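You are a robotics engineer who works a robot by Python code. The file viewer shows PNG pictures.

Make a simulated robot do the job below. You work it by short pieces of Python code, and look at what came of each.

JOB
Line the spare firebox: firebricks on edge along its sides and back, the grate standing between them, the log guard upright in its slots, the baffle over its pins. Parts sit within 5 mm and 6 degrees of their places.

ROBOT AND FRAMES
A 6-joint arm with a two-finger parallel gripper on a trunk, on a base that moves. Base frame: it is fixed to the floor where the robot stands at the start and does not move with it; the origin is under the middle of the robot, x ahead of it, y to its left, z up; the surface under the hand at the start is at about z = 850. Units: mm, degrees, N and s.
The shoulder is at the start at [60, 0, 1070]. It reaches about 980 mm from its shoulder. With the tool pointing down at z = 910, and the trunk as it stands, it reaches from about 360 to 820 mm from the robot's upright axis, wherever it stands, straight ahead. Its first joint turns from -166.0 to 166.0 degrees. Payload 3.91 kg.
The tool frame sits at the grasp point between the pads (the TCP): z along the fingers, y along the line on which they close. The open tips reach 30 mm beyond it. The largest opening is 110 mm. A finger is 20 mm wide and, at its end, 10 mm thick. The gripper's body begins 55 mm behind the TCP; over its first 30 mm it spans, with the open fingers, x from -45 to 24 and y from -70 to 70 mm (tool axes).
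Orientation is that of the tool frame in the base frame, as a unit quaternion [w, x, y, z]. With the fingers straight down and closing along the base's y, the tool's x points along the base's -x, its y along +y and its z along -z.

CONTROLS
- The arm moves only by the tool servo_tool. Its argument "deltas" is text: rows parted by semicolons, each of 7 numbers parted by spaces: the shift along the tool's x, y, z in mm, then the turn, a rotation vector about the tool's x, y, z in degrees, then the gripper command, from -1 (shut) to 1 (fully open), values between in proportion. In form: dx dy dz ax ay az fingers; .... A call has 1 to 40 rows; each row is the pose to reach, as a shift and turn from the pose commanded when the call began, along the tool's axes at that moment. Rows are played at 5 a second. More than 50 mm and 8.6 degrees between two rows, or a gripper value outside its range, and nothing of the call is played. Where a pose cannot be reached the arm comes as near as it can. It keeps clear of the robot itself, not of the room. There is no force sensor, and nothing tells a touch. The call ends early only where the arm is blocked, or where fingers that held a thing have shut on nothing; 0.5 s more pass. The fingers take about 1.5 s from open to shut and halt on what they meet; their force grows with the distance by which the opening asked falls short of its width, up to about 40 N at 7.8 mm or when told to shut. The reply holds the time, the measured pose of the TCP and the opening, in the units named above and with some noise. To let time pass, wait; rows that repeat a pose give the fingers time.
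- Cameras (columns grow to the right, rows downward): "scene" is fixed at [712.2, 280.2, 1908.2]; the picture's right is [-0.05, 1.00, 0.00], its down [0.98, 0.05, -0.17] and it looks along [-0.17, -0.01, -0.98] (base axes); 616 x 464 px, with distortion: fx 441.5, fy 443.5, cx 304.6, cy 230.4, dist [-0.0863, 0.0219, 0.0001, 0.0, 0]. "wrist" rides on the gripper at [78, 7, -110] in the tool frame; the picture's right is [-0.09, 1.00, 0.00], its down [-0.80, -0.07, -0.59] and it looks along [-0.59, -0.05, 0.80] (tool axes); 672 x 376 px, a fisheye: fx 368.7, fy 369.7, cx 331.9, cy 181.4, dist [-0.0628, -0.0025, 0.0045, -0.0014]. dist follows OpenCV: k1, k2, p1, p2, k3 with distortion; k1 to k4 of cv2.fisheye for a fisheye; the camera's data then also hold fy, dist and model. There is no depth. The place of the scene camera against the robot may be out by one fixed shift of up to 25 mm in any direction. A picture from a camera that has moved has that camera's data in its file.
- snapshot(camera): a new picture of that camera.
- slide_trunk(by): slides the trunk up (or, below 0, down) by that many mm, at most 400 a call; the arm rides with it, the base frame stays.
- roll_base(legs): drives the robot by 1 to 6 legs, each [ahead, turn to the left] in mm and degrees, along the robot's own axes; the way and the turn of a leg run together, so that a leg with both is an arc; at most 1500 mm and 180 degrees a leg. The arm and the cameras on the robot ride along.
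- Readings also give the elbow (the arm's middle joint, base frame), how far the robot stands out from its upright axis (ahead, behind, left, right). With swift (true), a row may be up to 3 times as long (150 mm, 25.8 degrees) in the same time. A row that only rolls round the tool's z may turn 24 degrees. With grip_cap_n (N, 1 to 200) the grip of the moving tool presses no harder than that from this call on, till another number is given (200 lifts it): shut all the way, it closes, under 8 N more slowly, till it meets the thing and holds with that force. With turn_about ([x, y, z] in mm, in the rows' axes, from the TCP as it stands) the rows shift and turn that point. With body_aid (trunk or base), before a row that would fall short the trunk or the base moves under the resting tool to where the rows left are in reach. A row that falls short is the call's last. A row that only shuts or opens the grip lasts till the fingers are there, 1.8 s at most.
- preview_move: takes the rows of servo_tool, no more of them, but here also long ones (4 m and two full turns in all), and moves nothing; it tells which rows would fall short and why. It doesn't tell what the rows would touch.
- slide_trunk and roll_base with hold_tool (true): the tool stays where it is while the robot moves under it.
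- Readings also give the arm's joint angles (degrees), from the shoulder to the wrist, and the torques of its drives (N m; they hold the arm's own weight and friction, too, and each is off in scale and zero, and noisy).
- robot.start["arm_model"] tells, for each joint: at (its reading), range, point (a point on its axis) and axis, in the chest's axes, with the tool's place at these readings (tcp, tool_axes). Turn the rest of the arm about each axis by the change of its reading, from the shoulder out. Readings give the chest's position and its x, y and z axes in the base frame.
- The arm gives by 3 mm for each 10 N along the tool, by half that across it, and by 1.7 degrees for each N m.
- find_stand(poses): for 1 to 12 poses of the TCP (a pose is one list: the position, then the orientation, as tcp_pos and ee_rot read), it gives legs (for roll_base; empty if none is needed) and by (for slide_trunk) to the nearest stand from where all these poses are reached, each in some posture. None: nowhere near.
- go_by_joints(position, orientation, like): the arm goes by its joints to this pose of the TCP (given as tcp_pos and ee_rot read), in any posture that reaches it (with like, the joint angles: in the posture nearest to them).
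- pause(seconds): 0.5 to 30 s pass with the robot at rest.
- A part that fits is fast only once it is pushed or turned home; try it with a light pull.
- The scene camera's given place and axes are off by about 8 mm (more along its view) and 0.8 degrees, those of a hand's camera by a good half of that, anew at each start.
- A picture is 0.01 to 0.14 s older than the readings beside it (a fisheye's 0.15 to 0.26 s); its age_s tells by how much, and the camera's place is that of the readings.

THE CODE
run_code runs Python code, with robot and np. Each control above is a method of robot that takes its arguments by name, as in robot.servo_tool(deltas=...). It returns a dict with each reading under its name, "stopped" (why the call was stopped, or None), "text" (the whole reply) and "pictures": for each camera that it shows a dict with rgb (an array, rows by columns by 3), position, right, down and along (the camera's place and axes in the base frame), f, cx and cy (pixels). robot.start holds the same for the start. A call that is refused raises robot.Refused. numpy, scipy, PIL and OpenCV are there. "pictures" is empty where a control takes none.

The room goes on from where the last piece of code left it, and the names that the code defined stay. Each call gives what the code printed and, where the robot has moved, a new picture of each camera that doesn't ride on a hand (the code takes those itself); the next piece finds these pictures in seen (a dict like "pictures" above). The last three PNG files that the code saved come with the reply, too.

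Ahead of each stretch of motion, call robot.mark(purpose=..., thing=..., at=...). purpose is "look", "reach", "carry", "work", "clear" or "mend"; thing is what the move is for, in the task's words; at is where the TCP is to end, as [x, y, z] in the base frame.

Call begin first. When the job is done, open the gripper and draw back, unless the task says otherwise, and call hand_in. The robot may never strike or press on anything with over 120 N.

Request:
begin()

```text
The code runs in /workdir/runs/start0.
time: 0.0
tcp_pos: [496.1, 87.8, 1176.2]
ee_rot: [0.0, 0.0, 1.0, -0.001]
finger_gap: 109.7
joint angles: [-11.4, 6.2, 0.0, 102.4, 0.0, 71.4, 11.4]
joint torques: [-0.31, -12.44, -1.3, -8.38, -0.05, 0.02, 0.19]
elbow: [138.0, 15.3, 1462.8]
trunk travel left (down, up): [-495.0, 115.0]
robot x, y, heading: [-0.8, 0.5, -0.1]
stands out: [541.0, 260.0, 267.0, 263.0]
chest position: [0.3, -0.8, 1069.6]
chest axes: [[1.0, 0.0, -0.0001], [0.0, 1.0, 0.0], [0.0001, 0.0, 1.0]]
at 0 s; pictures: scene
```

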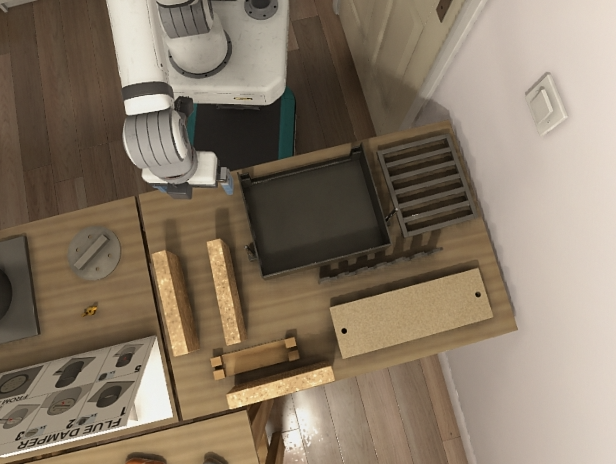

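```python
import cv2, json
from PIL import Image
print({k:v for k,v in robot.start.items() if k not in('pictures','text')})
p=robot.start['pictures']['scene']
print({k:v for k,v in p.items() if k!='rgb'})
s0=robot.snapshot(camera='scene')['pictures']['scene']
w0=robot.snapshot(camera='wrist')['pictures']['wrist']
print({k:v for k,v in w0.items() if k!='rgb'})
def crop(p,box,sc,name):
    im=p['rgb'] if isinstance(p,dict) else p
    x0,y0,x1,y1=box
    c=cv2.resize(np.ascontiguousarray(im[y0:y1,x0:x1]),None,fx=sc,fy=sc,interpolation=cv2.INTER_CUBIC)
    Image.fromarray(c).save(name)
crop(s0,(130,110,530,430),3,'a.png')
crop(w0,(0,0,672,376),2,'b.png')
```

```text
{'stopped': None, 'time': 0.0, 'tcp_pos': [496.1, 87.8, 1176.2], 'ee_rot': [0.0, 0.0, 1.0, -0.001], 'finger_gap': 109.7, 'joint angles': [-11.4, 6.2, 0.0, 102.4, 0.0, 71.4, 11.4], 'joint torques': [-0.31, -12.44, -1.3, -8.38, -0.05, 0.02, 0.19], 'elbow': [138.0, 15.3, 1462.8], 'trunk travel left (down, up)': [-495.0, 115.0], 'robot x, y, heading': [-0.8, 0.5, -0.1], 'stands out': [541.0, 260.0, 267.0, 263.0], 'chest position': [0.3, -0.8, 1069.6], 'chest axes': [[1.0, 0.0, -0.0001], [0.0, 1.0, 0.0], [0.0001, 0.0, 1.0]], 'arm_model': {'at': [-11.42, 6.23, 0.0, 102.37, 0.0, 71.4, 11.42], 'range': [[-164.0, 164.0], [-84.0, 118.0], [0.0, 0.0], [2.0, 147.0], [-164.0, 164.0], [-115.0, 115.0], [-172.0, 172.0]], 'point': [[59.9, 0.0, -159.8], [59.9, 0.0, 0.2], [72.6, 2.5, 119.5], [139.2, 16.0, 393.7], [261.0, 40.6, 391.8], [494.8, 87.8, 311.6], [494.8, 87.8, 241.6]], 'axis': [[0.0001, 0.0, -1.0], [-0.1981, 0.9802, 0.0], [0.0, 0.0, 0.0], [-0.1981, 0.9802, 0.0], [0.929, 0.1877, -0.3188], [-0.1981, 0.9802, 0.0], [0.0002, 0.0, -1.0]], 'slides': [False, False, False, False, False, False, False], 'tcp': [494.8, 87.8, 106.6],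 'tool_axes': [[-1.0, 0.0, -0.0002], [0.0, 1.0, 0.0], [0.0002, 0.0, -1.0]]}}
{'position': array([ 712.2,  280.2, 1908.2]), 'right': array([-0.0498,  0.9988,  0.    ]), 'down': array([ 0.9835,  0.0491, -0.174 ]), 'along': array([-0.1738, -0.0087, -0.9847]), 'f': 441.5, 'cx': 304.6, 'cy': 230.4, 'fy': 443.5, 'dist': array([-0.0863,  0.0219,  0.0001,  0.    ,  0.    ]), 'model': 'radial', 'age_s': 0.082}
{'position': array([ 417.7,   94.9, 1286. ]), 'right': array([ 8.800e-02,  9.961e-01, -4.000e-04]), 'down': array([ 0.8009, -0.0705,  0.5946]), 'along': array([ 0.5923, -0.0526, -0.804 ]), 'f': 368.7, 'cx': 331.9, 'cy': 181.4, 'fy': 369.7, 'dist': array([-0.0628, -0.0025,  0.0045, -0.0014]), 'model': 'fisheye', 'age_s': 0.172}
at 0 s; pictures: a.png, b.png
```

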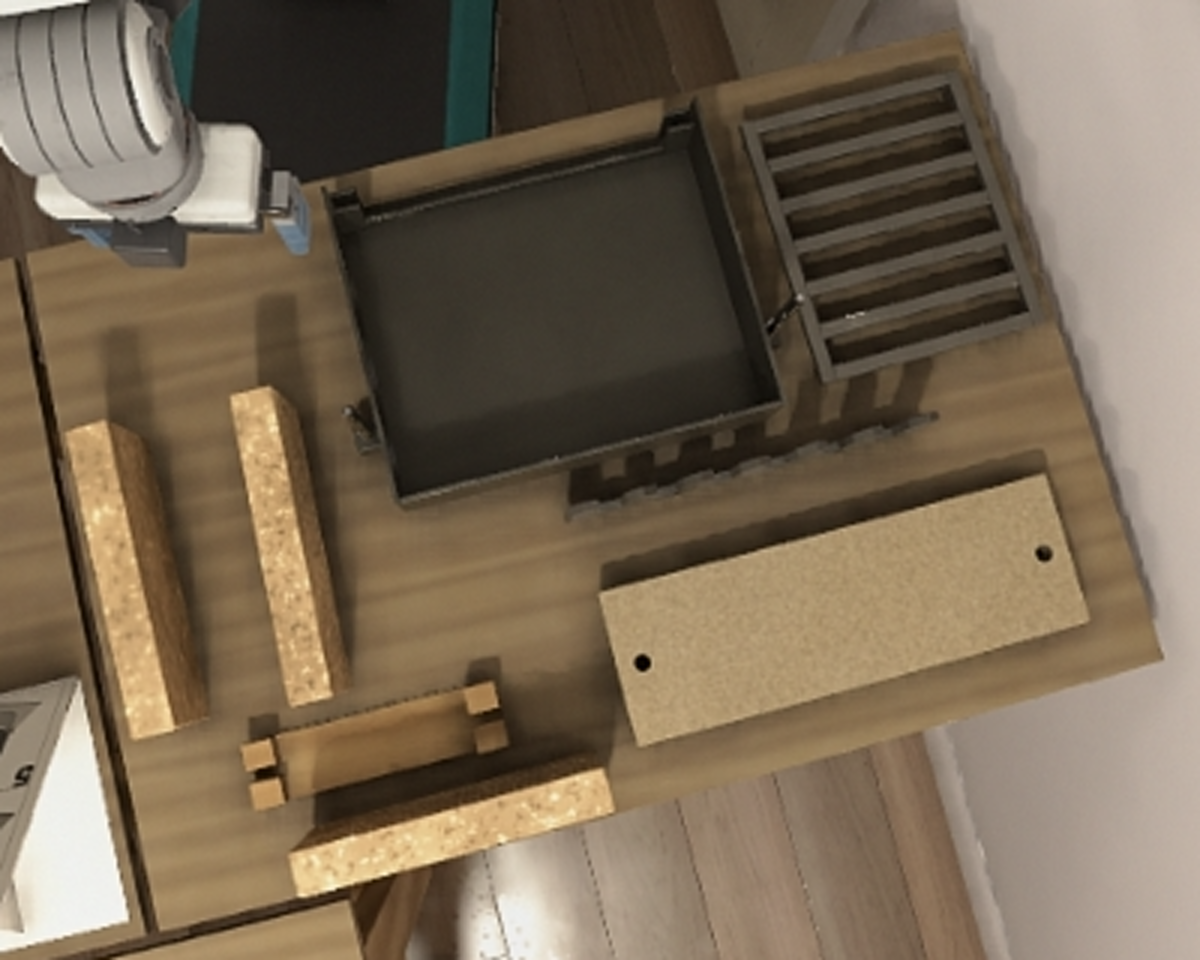

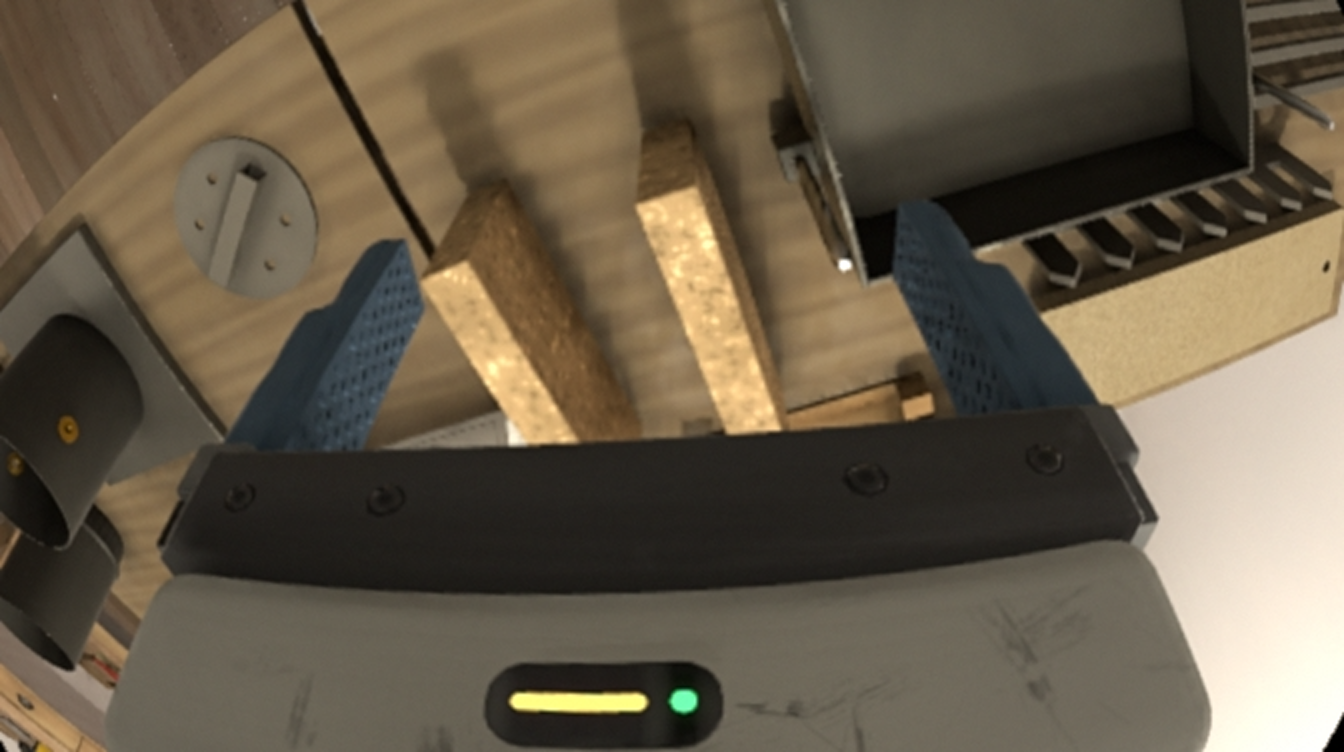

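```python
def avg(cam,n=6):
    ps=[robot.snapshot(camera=cam)['pictures'][cam] for _ in range(n)]
    p=dict(ps[-1]); p['rgb']=np.mean([q['rgb'].astype(float) for q in ps],0).round().astype(np.uint8)
    for k in('position','right','down','along'): p[k]=np.mean([q[k] for q in ps],0)
    return p
s0=avg('scene',10); w0=avg('wrist',8)
def crop(p,box,sc,name,gam=1.0,pts=None,step=None):
    im=p['rgb'] if isinstance(p,dict) else p
    x0,y0,x1,y1=box
    c=cv2.resize(np.ascontiguousarray(im[y0:y1,x0:x1]),None,fx=sc,fy=sc,interpolation=cv2.INTER_CUBIC)
    c=(255*(c/255.)**gam).astype(np.uint8)
    step=step or (10 if sc>=5 else 20 if sc>=3 else 50)
    for x in range((x0//step+1)*step,x1,step):
        X=int((x-x0+.5)*sc); cv2.line(c,(X,0),(X,8),(255,255,0),1); cv2.putText(c,str(x),(X-12,20),0,.38,(255,255,0),1)
    for y in range((y0//step+1)*step,y1,step):
        Y=int((y-y0+.5)*sc); cv2.line(c,(0,Y),(8,Y),(255,255,0),1); cv2.putText(c,str(y),(10,Y+4),0,.38,(255,255,0),1)
    if pts is not None:
        for u,v in pts:
            if np.isfinite(u) and abs(u)<5000 and abs(v)<5000: cv2.circle(c,(int(round((u-x0+.5)*sc-.5)),int(round((v-y0+.5)*sc-.5))),2,(255,0,0),-1)
    Image.fromarray(c).save(name)
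crop(s0,(225,130,425,290),6,'a.png',.6)
crop(s0,(360,120,500,290),6,'b.png',.7)
crop(s0,(140,225,350,420),5,'c.png',.9)
```

```text
at 0 s; pictures: a.png, b.png, c.png
```

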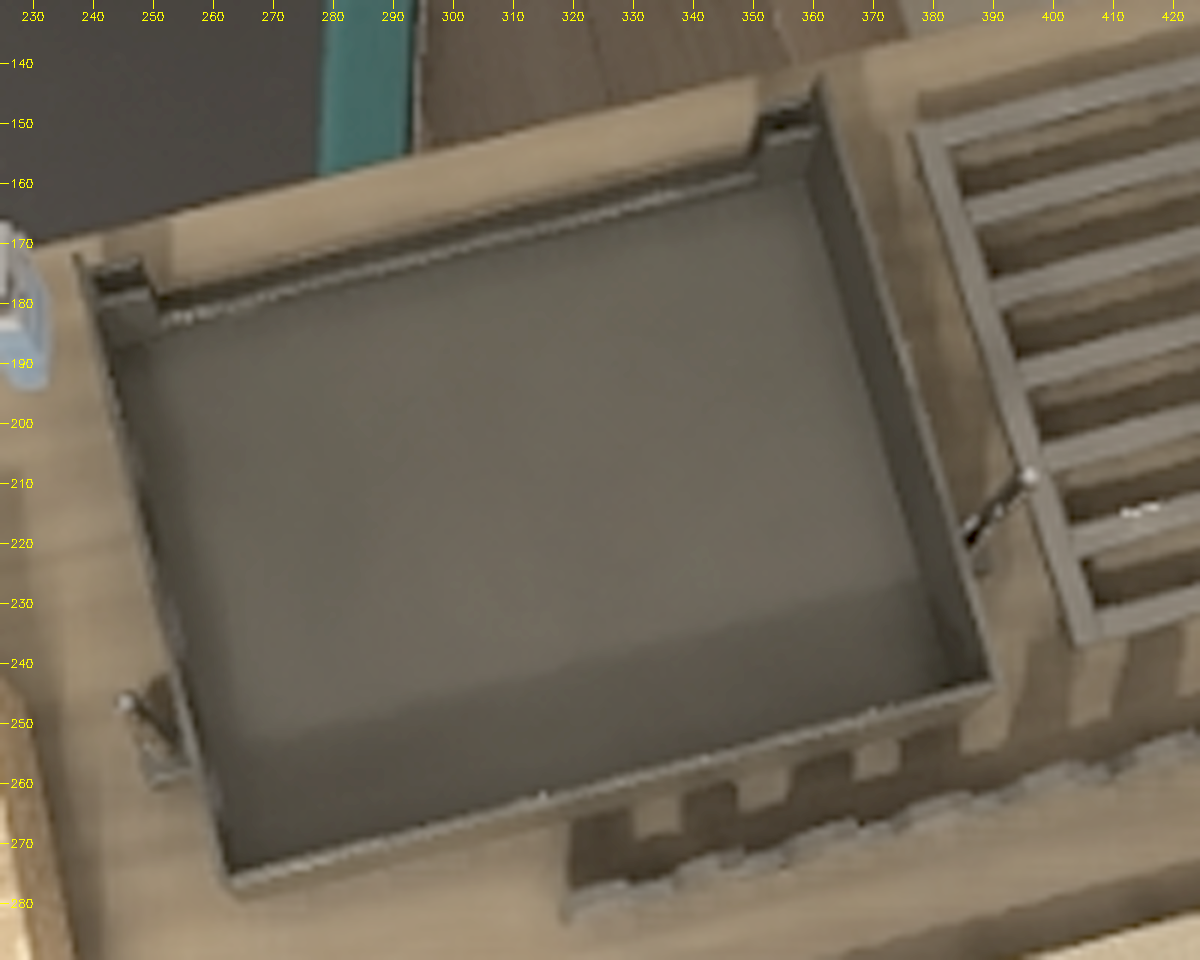

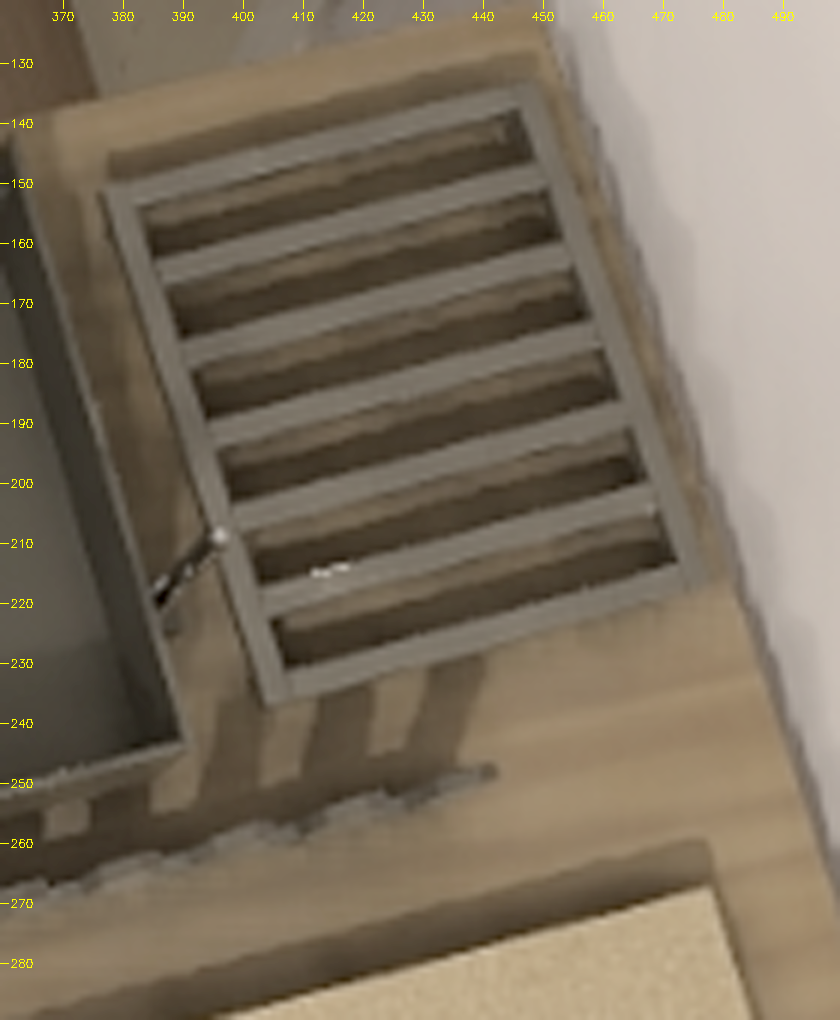

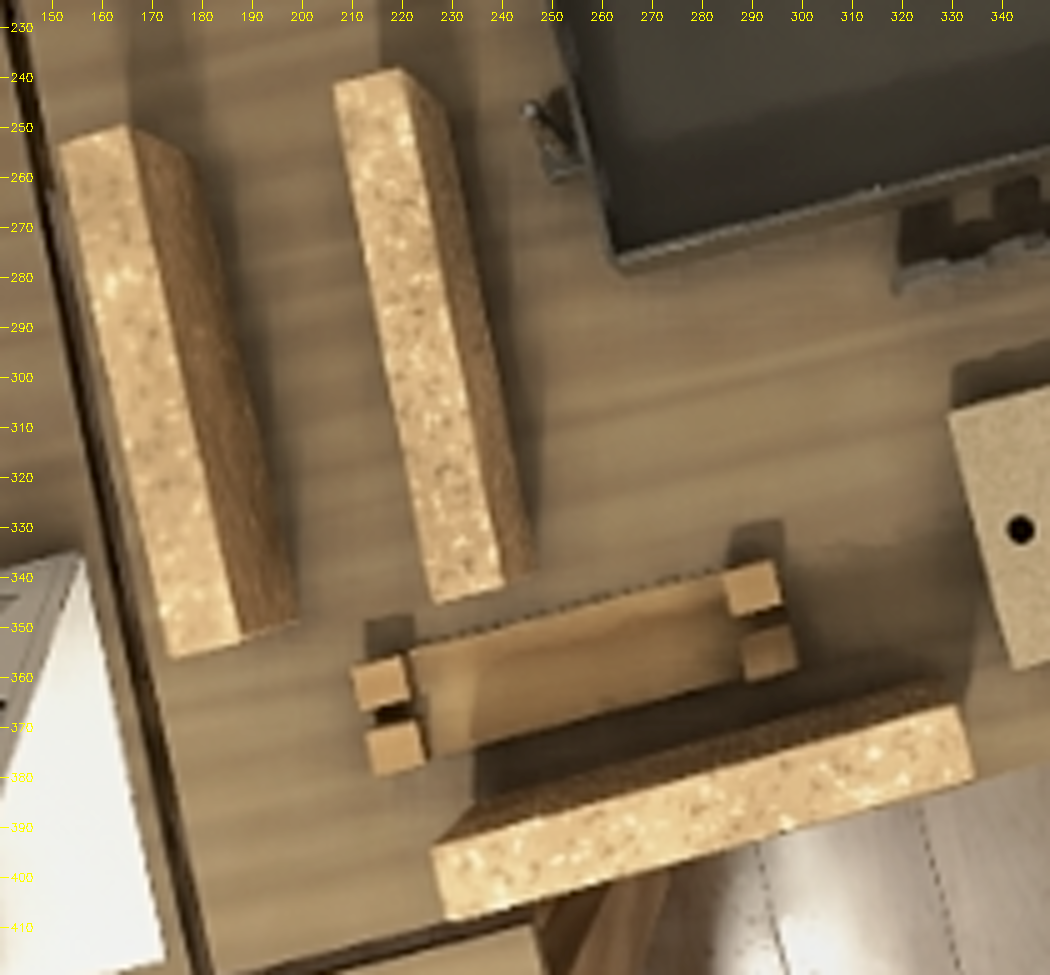

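```python
from scipy.spatial.transform import Rotation as Rot
from scipy.optimize import least_squares
np.set_printoptions(precision=1,suppress=True,linewidth=160)
def Kof(p): return np.array([[p['f'],0,p['cx']],[0,p['fy'],p['cy']],[0,0,1.]])
def Rof(p):
    M=np.array([p['right'],p['down'],p['along']],float).T
    u,_,vt=np.linalg.svd(M); return u@vt
def proj(p,X):
    X=np.atleast_2d(np.array(X,float)); c=(X-p['position'])@Rof(p)
    d=p['dist']
    if p['model']=='fisheye':
        r=np.hypot(c[:,0],c[:,1]); th=np.arctan2(r,c[:,2])
        td=th*(1+d[0]*th**2+d[1]*th**4+d[2]*th**6+d[3]*th**8)
        x=c[:,0]/np.maximum(r,1e-9)*td; y=c[:,1]/np.maximum(r,1e-9)*td
    else:
        a=c[:,0]/c[:,2]; b=c[:,1]/c[:,2]; r2=a*a+b*b; k=1+d[0]*r2+d[1]*r2**2+d[4]*r2**3
        x=a*k+2*d[2]*a*b+d[3]*(r2+2*a*a); y=b*k+d[2]*(r2+2*b*b)+2*d[3]*a*b
    return np.c_[p['f']*x+p['cx'],p['fy']*y+p['cy']]
def ray(p,uv):
    uv=np.array(uv,float).reshape(-1,1,2)
    if p['model']=='fisheye': n=cv2.fisheye.undistortPoints(uv,Kof(p),np.array(p['dist'],float))
    else: n=cv2.undistortPointsIter(uv,Kof(p),np.array(p['dist'],float),None,None,(3,50,1e-9)) if hasattr(cv2,'undistortPointsIter') else cv2.undistortPoints(uv,Kof(p),np.array(p['dist'],float))
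    n=n.reshape(-1,2); d=np.c_[n,np.ones(len(n))]@Rof(p).T
    return d/np.linalg.norm(d,axis=1)[:,None]
def onz(p,uv,z):
    d=ray(p,uv); t=(z-p['position'][2])/d[:,2]; return p['position']+d*t[:,None]
def tri(obs):
    A=np.zeros((3,3));b=np.zeros(3)
    for p,uv in obs:
        d=ray(p,uv)[0]; M=np.eye(3)-np.outer(d,d); A+=M; b+=M@p['position']
    X=np.linalg.solve(A,b)
    return X,[ (proj(p,X)[0]-uv).round(1) for p,uv in obs]
crop(w0,(190,30,450,240),5,'a.png',.8)
crop(w0,(430,0,672,210),5,'b.png',.6)
crop(s0,(305,235,525,375),6,'c.png',.8)
```

```text
at 0 s; pictures: a.png, b.png, c.png
```

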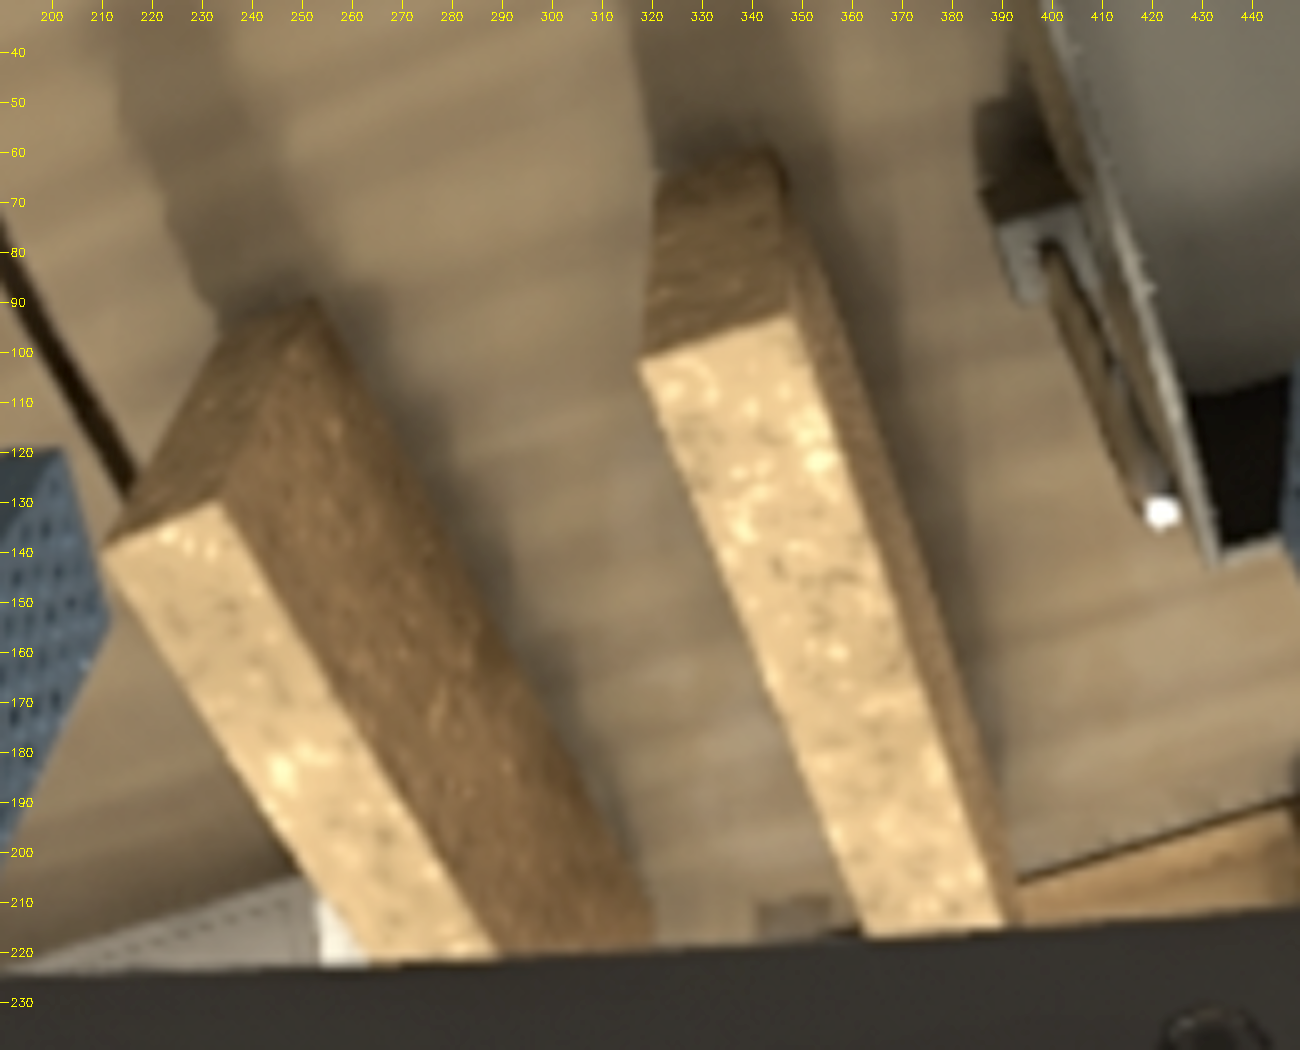

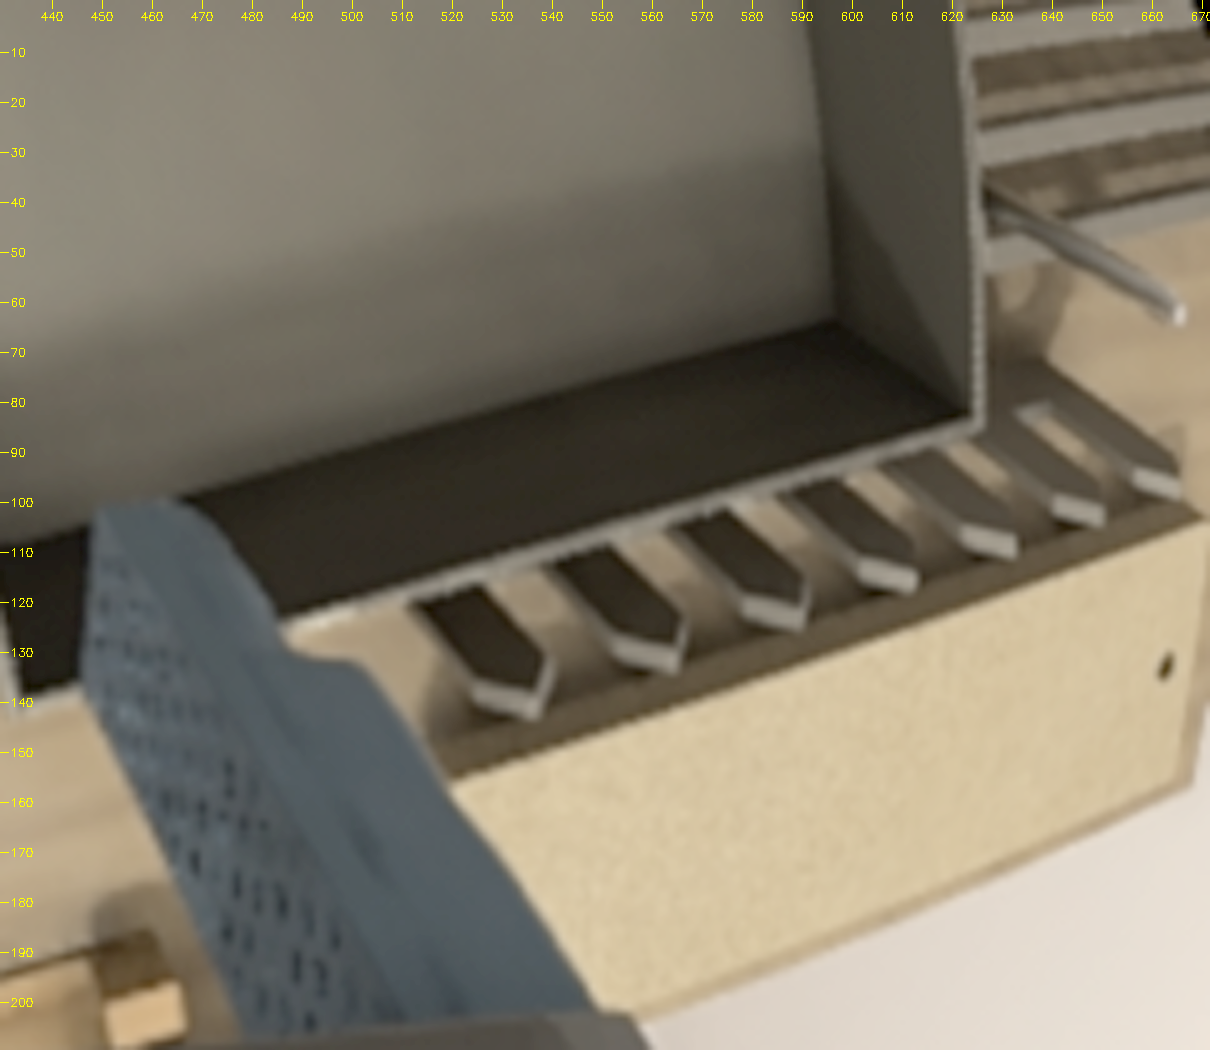

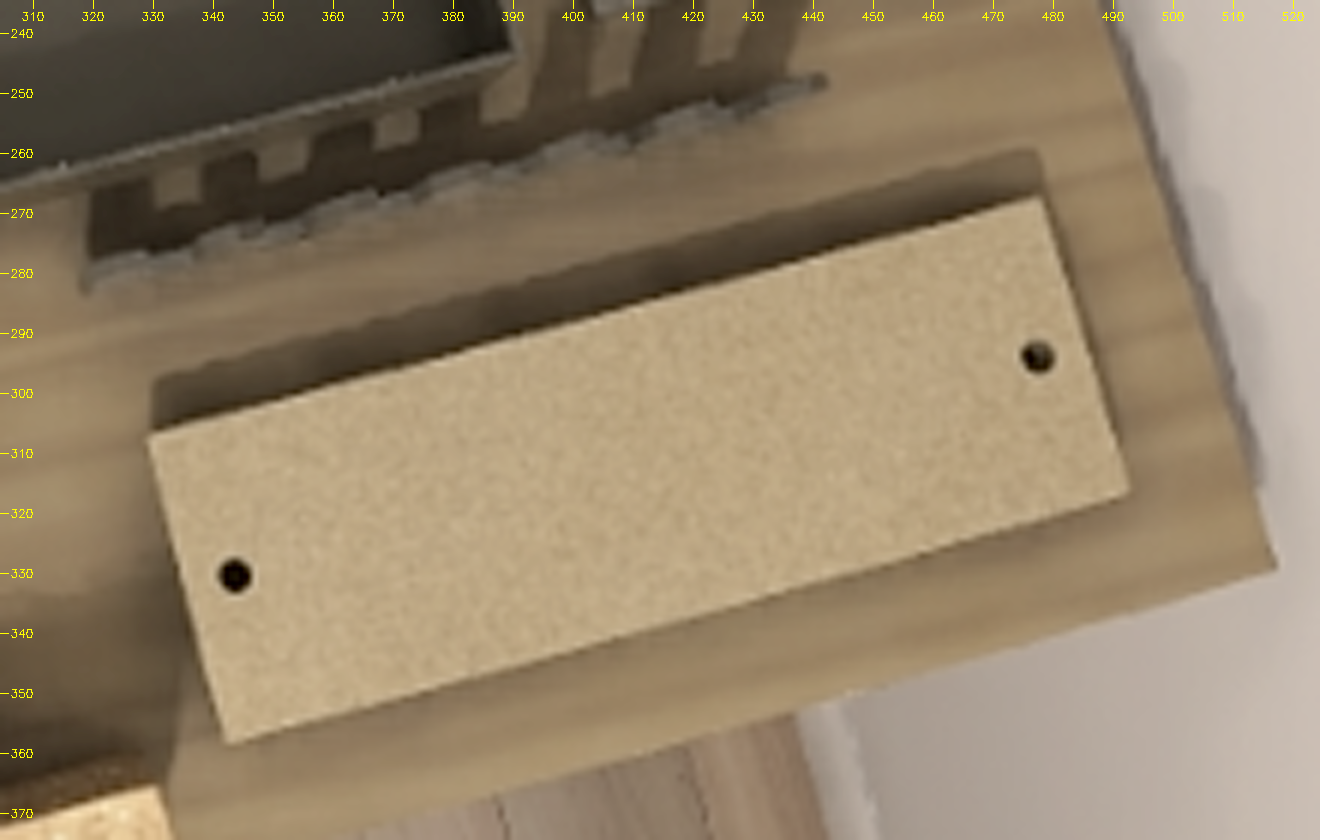

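```python
pairs={
'A_nl':((151.0,253.7),(209.8,139.0)),
'A_nr':((165.2,249.6),(233.2,129.8)),
'A_nr_bot':((177.5,254.5),(252.8,88.8)),
'B_nl':((206.2,241.6),(317.2,101.8)),
'B_nr':((220.2,238.2),(348.2,92.5)),
'B_nr_bot':((228.8,245.5),(344.5,58.5)),
'pinL':((245.4,246.5),(421.8,131.8)),
'pinR':((396.2,208.7),(665.3,62.2)),
'boxBL':((262.2,277.6),(432.5,143.0)),
'boxBR':((390.3,244.2),(626.3,85.0)),
'boxBRfloor':((381.5,243.5),(596.5,63.5)),
'holeR':((477.5,293.9),(662.7,132.8)),
'bafFR':((492.7,316.3),(665.5,155.0)),
'bafNR':((478.0,267.0),(670.5,103.0)),
}
for k,(a,b) in pairs.items(): print(k,*tri([(s0,a),(w0,b)]))
```

```text
A_nl [609.8 -69.9 924.7] [array([1.4, 0.3]), array([-2.6,  0.4])]
A_nr [599.1 -36.5 929.5] [array([1.5, 0.2]), array([-2.8,  0.6])]
A_nr_bot [596.2 -37.7 816.6] [array([2.6, 0.1]), array([-4.4,  1.3])]
B_nl [575.2  59.3 934.5] [array([ 2.9, -0.5]), array([-5.8,  2.4])]
B_nr [565.9  91.8 940. ] [array([ 3.2, -0.9]), array([-6.4,  3.1])]
B_nr_bot [565.4  91.5 824.5] [array([ 2.9, -1. ]), array([-5.1,  2.6])]
pinL [587.5 156.8 993.9] [array([ 3.3, -1.5]), array([-7.,  4.])]
pinR [ 492.1  464.2 1010. ] [array([ 1.4, -2.8]), array([-2.7,  3.6])]
boxBL [645.5 188.5 919.6] [array([ 2.9, -1.4]), array([-5.1,  3. ])]
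boxBR [555.6 467.9 939.8] [array([ 2. , -3.1]), array([-3.5,  3.9])]
boxBRfloor [548.2 457.1 878.1] [array([ 1.3, -1.8]), array([-2.1,  2.3])]
holeR [657.2 682.4 887.4] [array([ 1.1, -1.6]), array([-1.4,  1.4])]
bafFR [706.1 717.5 890.7] [array([ 1.4, -2. ]), array([-1.7,  1.7])]
bafNR [595.1 684.4 885.8] [array([ 0.8, -1.3]), array([-1.1,  1.2])]
at 0 s; pictures: none, as the robot has not moved
```

```python
def q2R(q): return Rot.from_quat([q[1],q[2],q[3],q[0]]).as_matrix()
def R2q(R):
    q=Rot.from_matrix(R).as_quat(); return [q[3],q[0],q[1],q[2]]
T0p=np.array(robot.start['tcp_pos']);T0R=q2R(robot.start['ee_rot'])
fp=np.array([[x,y,z] for x in(-10,10) for y in(55,65,-55,-65) for z in (30,)]+[[0,55,0],[0,-55,0]])
W=T0p+fp@T0R.T
crop(s0,(140,130,250,215),10,'a.png',.8,proj(s0,W))
crop(w0,(90,80,250,240),6,'b.png',.7,proj(w0,W))
crop(w0,(420,70,580,230),6,'c.png',.7,proj(w0,W))
print(proj(w0,W),proj(s0,W))
```

```text
[[452.1 147.2]
 [471.8 146.1]
 [217.8 164.7]
 [199.1 166.5]
 [455.5 108.1]
 [476.2 107.6]
 [207.2 127.9]
 [187.8 130.5]
 [474.9 165.8]
 [193.4 186.3]] [[233.6 187.3]
 [239.2 187.5]
 [173.1 184.5]
 [167.6 184.3]
 [234.5 176.5]
 [240.  176.7]
 [174.2 173.8]
 [168.8 173.6]
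 [231.4 177. ]
 [168.7 174.2]]
at 0 s; pictures: a.png, b.png, c.png
```

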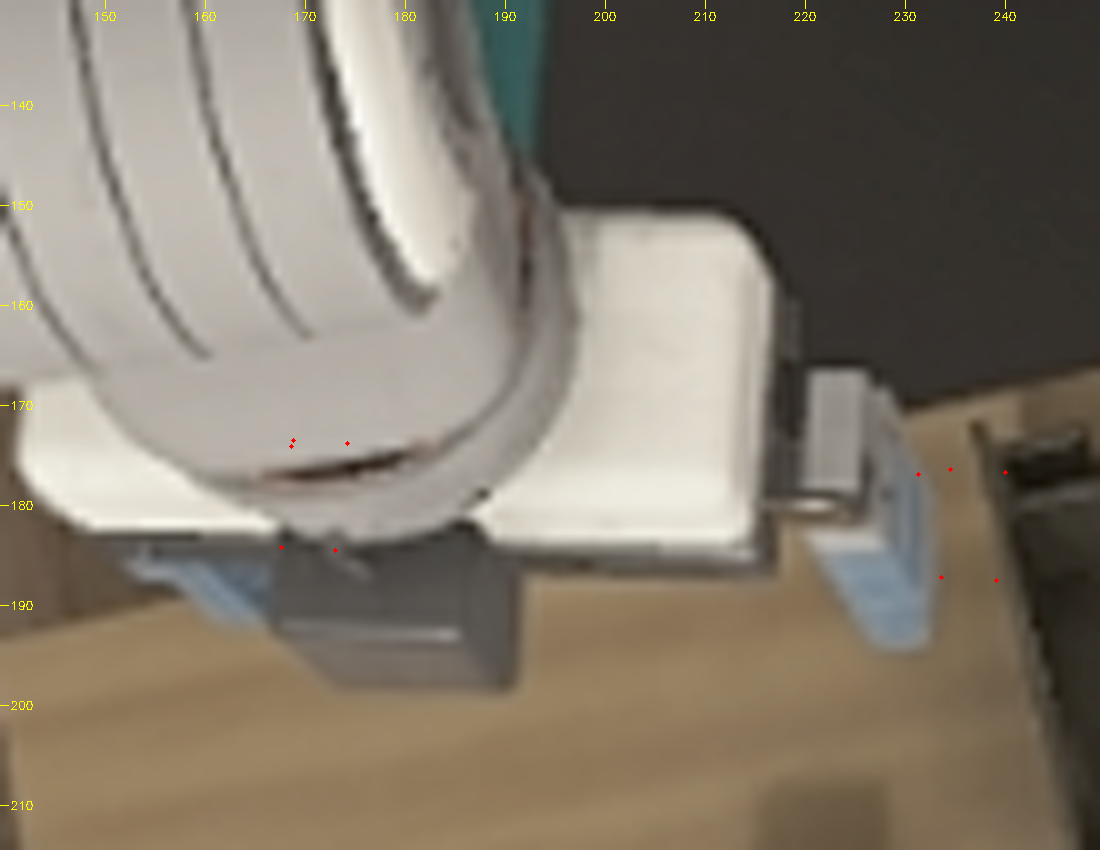

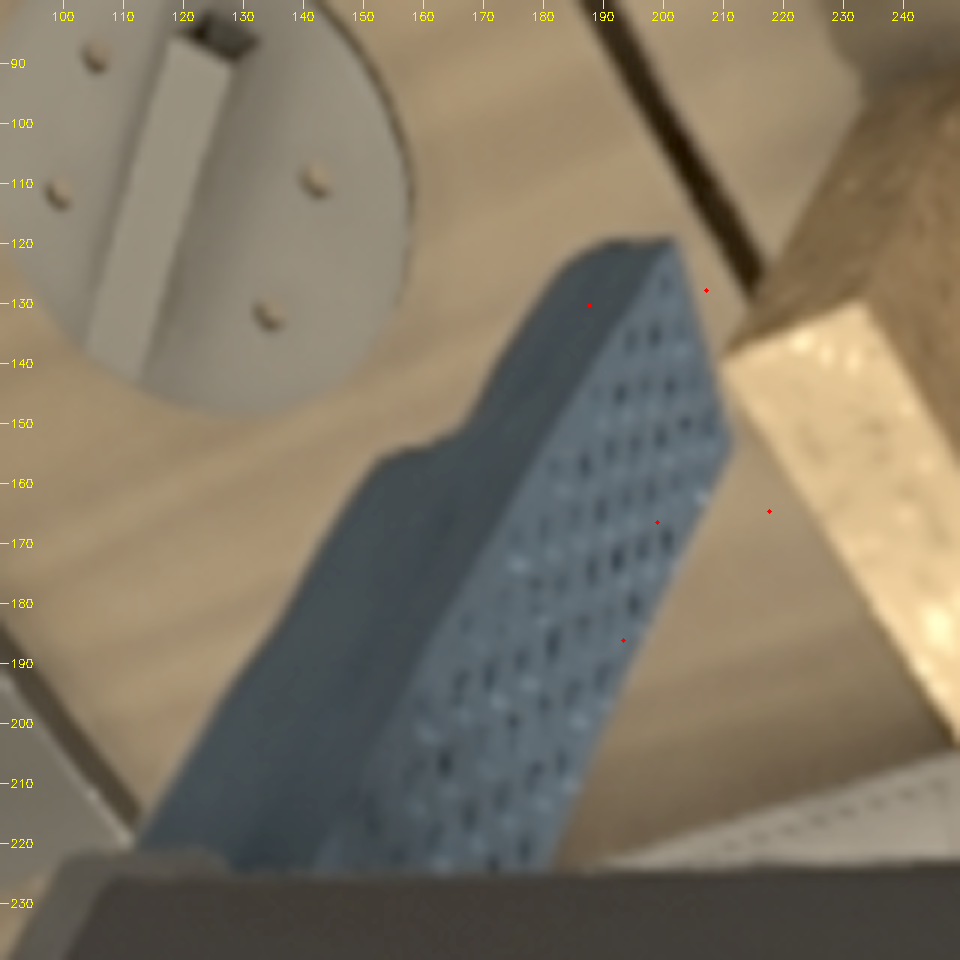

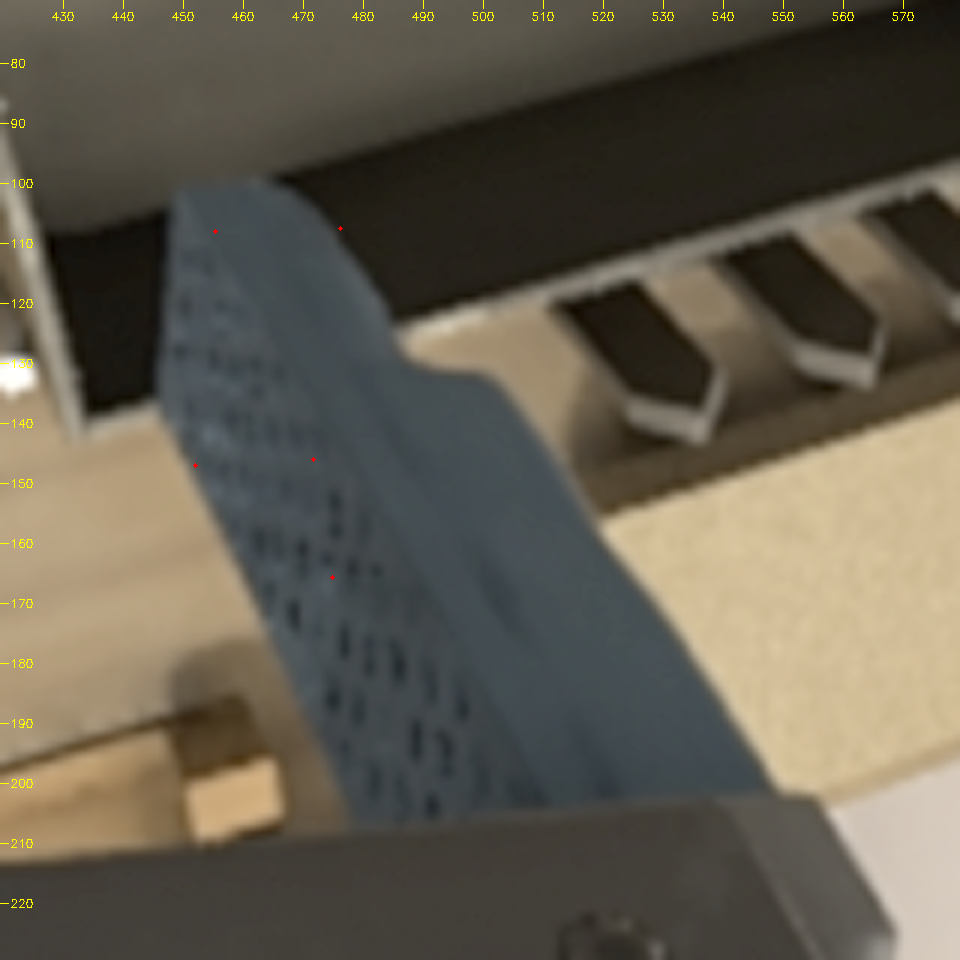

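```python
P={};PR={}
def par(k,v,s=None):
    P[k]=float(v); PR[k]=(float(v),s if s else 300.)
for a in 'xyz':
    par('s_t'+a,0,16);par('s_r'+a,0,.7);par('w_t'+a,0,3.5);par('w_r'+a,0,.45)
MR=T0R.T@Rof(w0); Mt=T0R.T@(w0['position']-T0p); print(Mt,MR*100)
V={'s0':s0,'w0':w0}
def cam(p,P_=None):
    Q=P_ or P
    if isinstance(p,str): nm=p; p=V[p]
    else: nm=None
    c='s' if p['model']=='radial' else 'w'
    t=np.array([Q[c+'_t'+a] for a in'xyz']); r=Rot.from_rotvec(np.radians([Q[c+'_r'+a] for a in'xyz'])).as_matrix()
    R0=Rof(p); R=R0@r; q=dict(p)
    q['position']=p['position']+(t if c=='s' else R0@t)
    if nm and nm+'_dx' in Q:
        q['position']=q['position']+np.array([Q[nm+'_d'+a] for a in'xyz'])
        R=Rot.from_rotvec(np.radians([Q[nm+'_e'+a] for a in'xyz'])).as_matrix()@R
    q['right'],q['down'],q['along']=R.T
    return q
V['tool']=dict(w0,position=Mt,right=MR[:,0],down=MR[:,1],along=MR[:,2])
def Rz(a): return Rot.from_euler('z',a,degrees=True).as_matrix()
def loc(Q,o,u,v,z):
    a=np.radians(Q[o+'_a']);c,s=np.cos(a),np.sin(a)
    return np.array([Q[o+'_x']+c*u-s*v,Q[o+'_y']+s*u+c*v,Q['tz']+z])
par('tz',850,3)
for o,x,y,a in(('A',700,-10,15),('B',680,110,15),('C',870,230,108)):
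    par(o+'_x',x);par(o+'_y',y);par(o+'_a',a);par(o+'_L',220)
par('bT',30);par('bH',110)
def brick(o,i,j,k): return lambda Q:loc(Q,o,i*Q[o[0]+'_L']/2,j*Q['bT']/2,k*Q['bH'])
par('F_x',490);par('F_y',300);par('F_a',17);par('F_D',250);par('F_W',300);par('F_H',80);par('F_t',4,1);par('F_f',4,2)
par('pin_u',70);par('pin_v',160);par('pin_H',160)
def box(i,j,k=1): return lambda Q:loc(Q,'F',i*Q['F_D']/2,j*Q['F_W']/2,k*Q['F_H'])
def boxin(i,j,k=1): return lambda Q:loc(Q,'F',i*(Q['F_D']/2-Q['F_t']),j*(Q['F_W']/2-Q['F_t']),Q['F_H'] if k else Q['F_f'])
def pin(j): return lambda Q:loc(Q,'F',Q['pin_u'],j*Q['pin_v'],Q['pin_H'])
par('Z_x',700);par('Z_y',550);par('Z_a',18);par('Z_D',120);par('Z_W',360);par('Z_H',25,10);par('Z_hu',0)
def baf(i,j,k=1,o='Z'): return lambda Q:loc(Q,o,i*Q['Z_D']/2,j*Q['Z_W']/2,k*Q['Z_H'])
def hole(j,o='Z'): return lambda Q:loc(Q,o,Q['Z_hu'],j*Q['pin_v'],Q['Z_H'])
par('R_x',400);par('R_y',580);par('R_a',18);par('R_D',200);par('R_W',180);par('R_H',30,10)
def grate(i,j,k=1,o='R'): return lambda Q:loc(Q,o,i*Q['R_D']/2,j*Q['R_W']/2,k*Q['R_H'])
par('fw',9.3,.7);par('fz',30,.5)
def tip(i,j): return lambda Q:np.array([i*Q['fw'],j*54.9,Q['fz']])
OB=[];LN=[]
def ob(v,f,uv,s=.6): OB.append((v,f,np.array(uv,float),s))
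ob('tool',tip(1,-1),(201.8,119.2));ob('tool',tip(-1,-1),(211.7,153.3));ob('tool',tip(1,1),(448.8,100.5));ob('tool',tip(-1,1),(445.7,136.5))
ob('s0',lambda Q:T0p+T0R@tip(-1,1)(Q),(226.5,194.4))
for f,a,b in[(brick('A',-1,-1,1),*pairs['A_nl']),(brick('A',-1,1,1),*pairs['A_nr']),(brick('B',-1,-1,1),*pairs['B_nl']),(brick('B',-1,1,1),*pairs['B_nr']),(pin(-1),*pairs['pinL']),(pin(1),*pairs['pinR']),(box(1,-1),*pairs['boxBL']),(box(1,1),*pairs['boxBR']),(hole(1),*pairs['holeR'])]:
    ob('s0',f,a,.5);ob('w0',f,b,.8)
for f,a,b in[(brick('A',-1,1,0),*pairs['A_nr_bot']),(brick('B',-1,1,0),*pairs['B_nr_bot']),(boxin(1,1,0),*pairs['boxBRfloor']),(baf(1,1),*pairs['bafFR']),(baf(-1,1),*pairs['bafNR'])]:
    ob('s0',f,a,1.5);ob('w0',f,b,1.5)
for f,a in[(brick('A',1,-1,1),(173.8,356.3)),(brick('A',1,1,1),(187.8,352.7)),(brick('A',1,1,0),(199.3,348.7)),(brick('B',1,-1,1),(226.2,345.3)),(brick('B',1,1,1),(240.7,342.0)),(brick('B',1,1,0),(247.2,338.5)),
 (brick('C',-1,1,1),(225.5,393.8)),(brick('C',-1,-1,1),(229.0,409.0)),(brick('C',1,1,1),(330.3,365.0)),(brick('C',1,-1,1),(334.5,379.9)),
 (box(-1,-1),(236.5,171.8)),(box(-1,1),(361.8,142.5)),(hole(-1),(343.7,330.4)),(baf(-1,-1),(329.0,307.0)),(baf(1,-1),(342.5,358.5)),
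 (grate(-1,-1),(376.5,150.7)),(grate(-1,1),(448.5,132.8)),(grate(1,1),(477.7,216.8)),(grate(1,-1),(403.8,237.3))]: ob('s0',f,a,.6)
def resid(Q,detail=False):
    C={}; r=[]
    byv={}
    for o in OB: byv.setdefault(o[0],[]).append(o)
    for v,l in byv.items():
        C[v]=cam(v,Q); e=proj(C[v],[o[1](Q) for o in l])-np.array([o[2] for o in l])
        if detail:
            for o,x in zip(l,e):
                if np.abs(x).max()>1.8*o[3]: print('  big',v,o[2],x)
        r.append((e/np.array([o[3] for o in l])[:,None]).ravel())
    for v,f,g,d,s,tag in LN:
        if v not in C: C[v]=cam(v,Q)
        c=C[v];R=np.array([c['right'],c['down'],c['along']]); a=R@(f(Q)-c['position']);b=R@(g(Q)-c['position']);n=np.cross(a,b);n/=np.linalg.norm(n)
        e=d@n*c['f']
        if detail and np.abs(e).max()>2.2*s: print('  line',v,tag,e)
        r.append(e/s)
    return np.concatenate(r)
SD={}
def solve(keys=None,show=True):
    keys=keys or list(P)
    def f(x):
        Q=dict(P);Q.update(zip(keys,x))
        return np.r_[resid(Q),[(Q[k]-PR[k][0])/PR[k][1] for k in keys]]
    s=least_squares(f,[P[k] for k in keys],loss='soft_l1',f_scale=2.,max_nfev=25)
    P.update(zip(keys,s.x)); sd=np.sqrt(np.diag(np.linalg.pinv(s.jac.T@s.jac))); SD.update(zip(keys,sd))
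    print('cost',round(s.cost,1),len(s.fun)); resid(P,True)
    if show: print('; '.join(f'{k} {P[k]:.1f}±{d:.1f}' for k,d in zip(keys,sd) if k[-3:-1] not in('_d','_e')))
solve()
```

```text
[  78.4    6.9 -109.8] [[ -8.8 -80.1 -59.2]
 [ 99.6  -7.2  -5.1]
 [ -0.2 -59.4  80.4]]
cost 15.2 157
  big s0 [381.5 243.5] [1.4 3.8]
s_tx -9.3±5.4; s_rx -0.1±0.4; w_tx 2.8±0.8; w_rx -0.0±0.3; s_ty 4.0±4.6; s_ry 0.7±0.3; w_ty 4.2±0.9; w_ry 0.1±0.3; s_tz 14.0±6.6; s_rz 0.9±0.2; w_tz 0.3±0.6; w_rz -0.4±0.1; tz 852.2±2.9; A_x 702.0±2.4; A_y -1.2±1.5; A_a 17.0±0.3; A_L 228.1±2.1; B_x 673.1±2.2; B_y 114.8±1.2; B_a 14.7±0.3; B_L 228.1±2.1; C_x 869.2±3.7; C_y 246.2±2.1; C_a 107.0±0.4; C_L 229.0±2.4; bT 31.5±0.6; bH 108.2±2.4; F_x 476.1±1.6; F_y 305.0±2.1; F_a 16.2±0.2; F_D 251.1±2.6; F_W 301.9±2.8; F_H 80.0±2.6; F_t 4.2±0.9; F_f 5.2±2.0; pin_u 61.7±1.2; pin_v 165.0±1.6; pin_H 153.6±2.5; Z_x 705.1±3.0; Z_y 544.8±4.6; Z_a 16.3±0.3; Z_D 120.7±2.0; Z_W 370.4±4.4; Z_H 27.4±3.7; Z_hu 0.2±1.3; R_x 394.0±3.9; R_y 584.3±5.6; R_a 17.1±0.4; R_D 224.3±3.2; R_W 191.9±3.0; R_H 30.0±10.0; fw 9.2±0.2; fz 30.1±0.5
at 0 s; pictures: none, as the robot has not moved
```

```python
def seg(a,b,n=12): return np.linspace(a,b,n)
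cw=cam('w0');cs=cam('s0')
pts=np.vstack([seg(baf(-1,-1,k)(P),baf(-1,1,k)(P)) for k in(0,1)])
crop(w0,(490,60,672,210),7,'a.png',.6,proj(cw,pts))
def toF(X):
    X=np.atleast_2d(X); return (X-[P['F_x'],P['F_y'],P['tz']])@Rz(P['F_a'])
def frF(u,v,z): return loc(P,'F',u,v,z)
print('table',toF(onz(cs,[(450,121),(517.5,329),(182,420),(139,197)],P['tz'])))
print('guard',toF(onz(cs,[(318,282),(443,248)],P['tz']+80)))
print('baffle',toF([baf(i,j)(P) for i in(-1,1) for j in (-1,1)]))
print('grate',toF([grate(i,j)(P) for i in(-1,1) for j in (-1,1)]))
for o in 'ABC': print(o,toF([brick(o,i,j,1)(P) for i in(-1,1) for j in (-1,1)]))
print('rack',toF(onz(cs,[(210.3,357.5),(214.5,380),(294,336.5),(299,358)],P['tz']+30)))
crop(s0,(0,0,616,464),2,'b.png',.8)
crop(s0,(228,135,378,205),9,'c.png',.5)
```

```text
table [[-153.7  412.7    0. ]
 [ 395.5  414.1    0. ]
 [ 395.4 -415.7    0. ]
 [-151.9 -410.9    0. ]]
guard [[166.7 -32.   80. ]
 [163.7 264.5  80. ]]
baffle [[226.8 -19.   27.4]
 [226.3 351.4  27.4]
 [347.5 -18.9  27.4]
 [347.  351.6  27.4]]
grate [[-111.5  193.4   30. ]
 [-114.5  385.2   30. ]
 [ 112.8  196.9   30. ]
 [ 109.8  388.8   30. ]]
A [[  17.5 -374.5  108.2]
 [  17.1 -343.   108.2]
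 [ 245.7 -371.3  108.2]
 [ 245.2 -339.8  108.2]]
B [[  21.7 -250.5  108.2]
 [  22.5 -219.   108.2]
 [ 249.7 -256.4  108.2]
 [ 250.5 -224.9  108.2]]
C [[ 378.3 -280.6  108.2]
 [ 346.8 -281.   108.2]
 [ 375.3  -51.6  108.2]
 [ 343.8  -52.   108.2]]
rack [[ 270.6 -312.6   30. ]
 [ 321.8 -314.4   30. ]
 [ 271.6 -114.5   30. ]
 [ 321.3 -115.2   30. ]]
at 0 s; pictures: a.png, b.png, c.png
```

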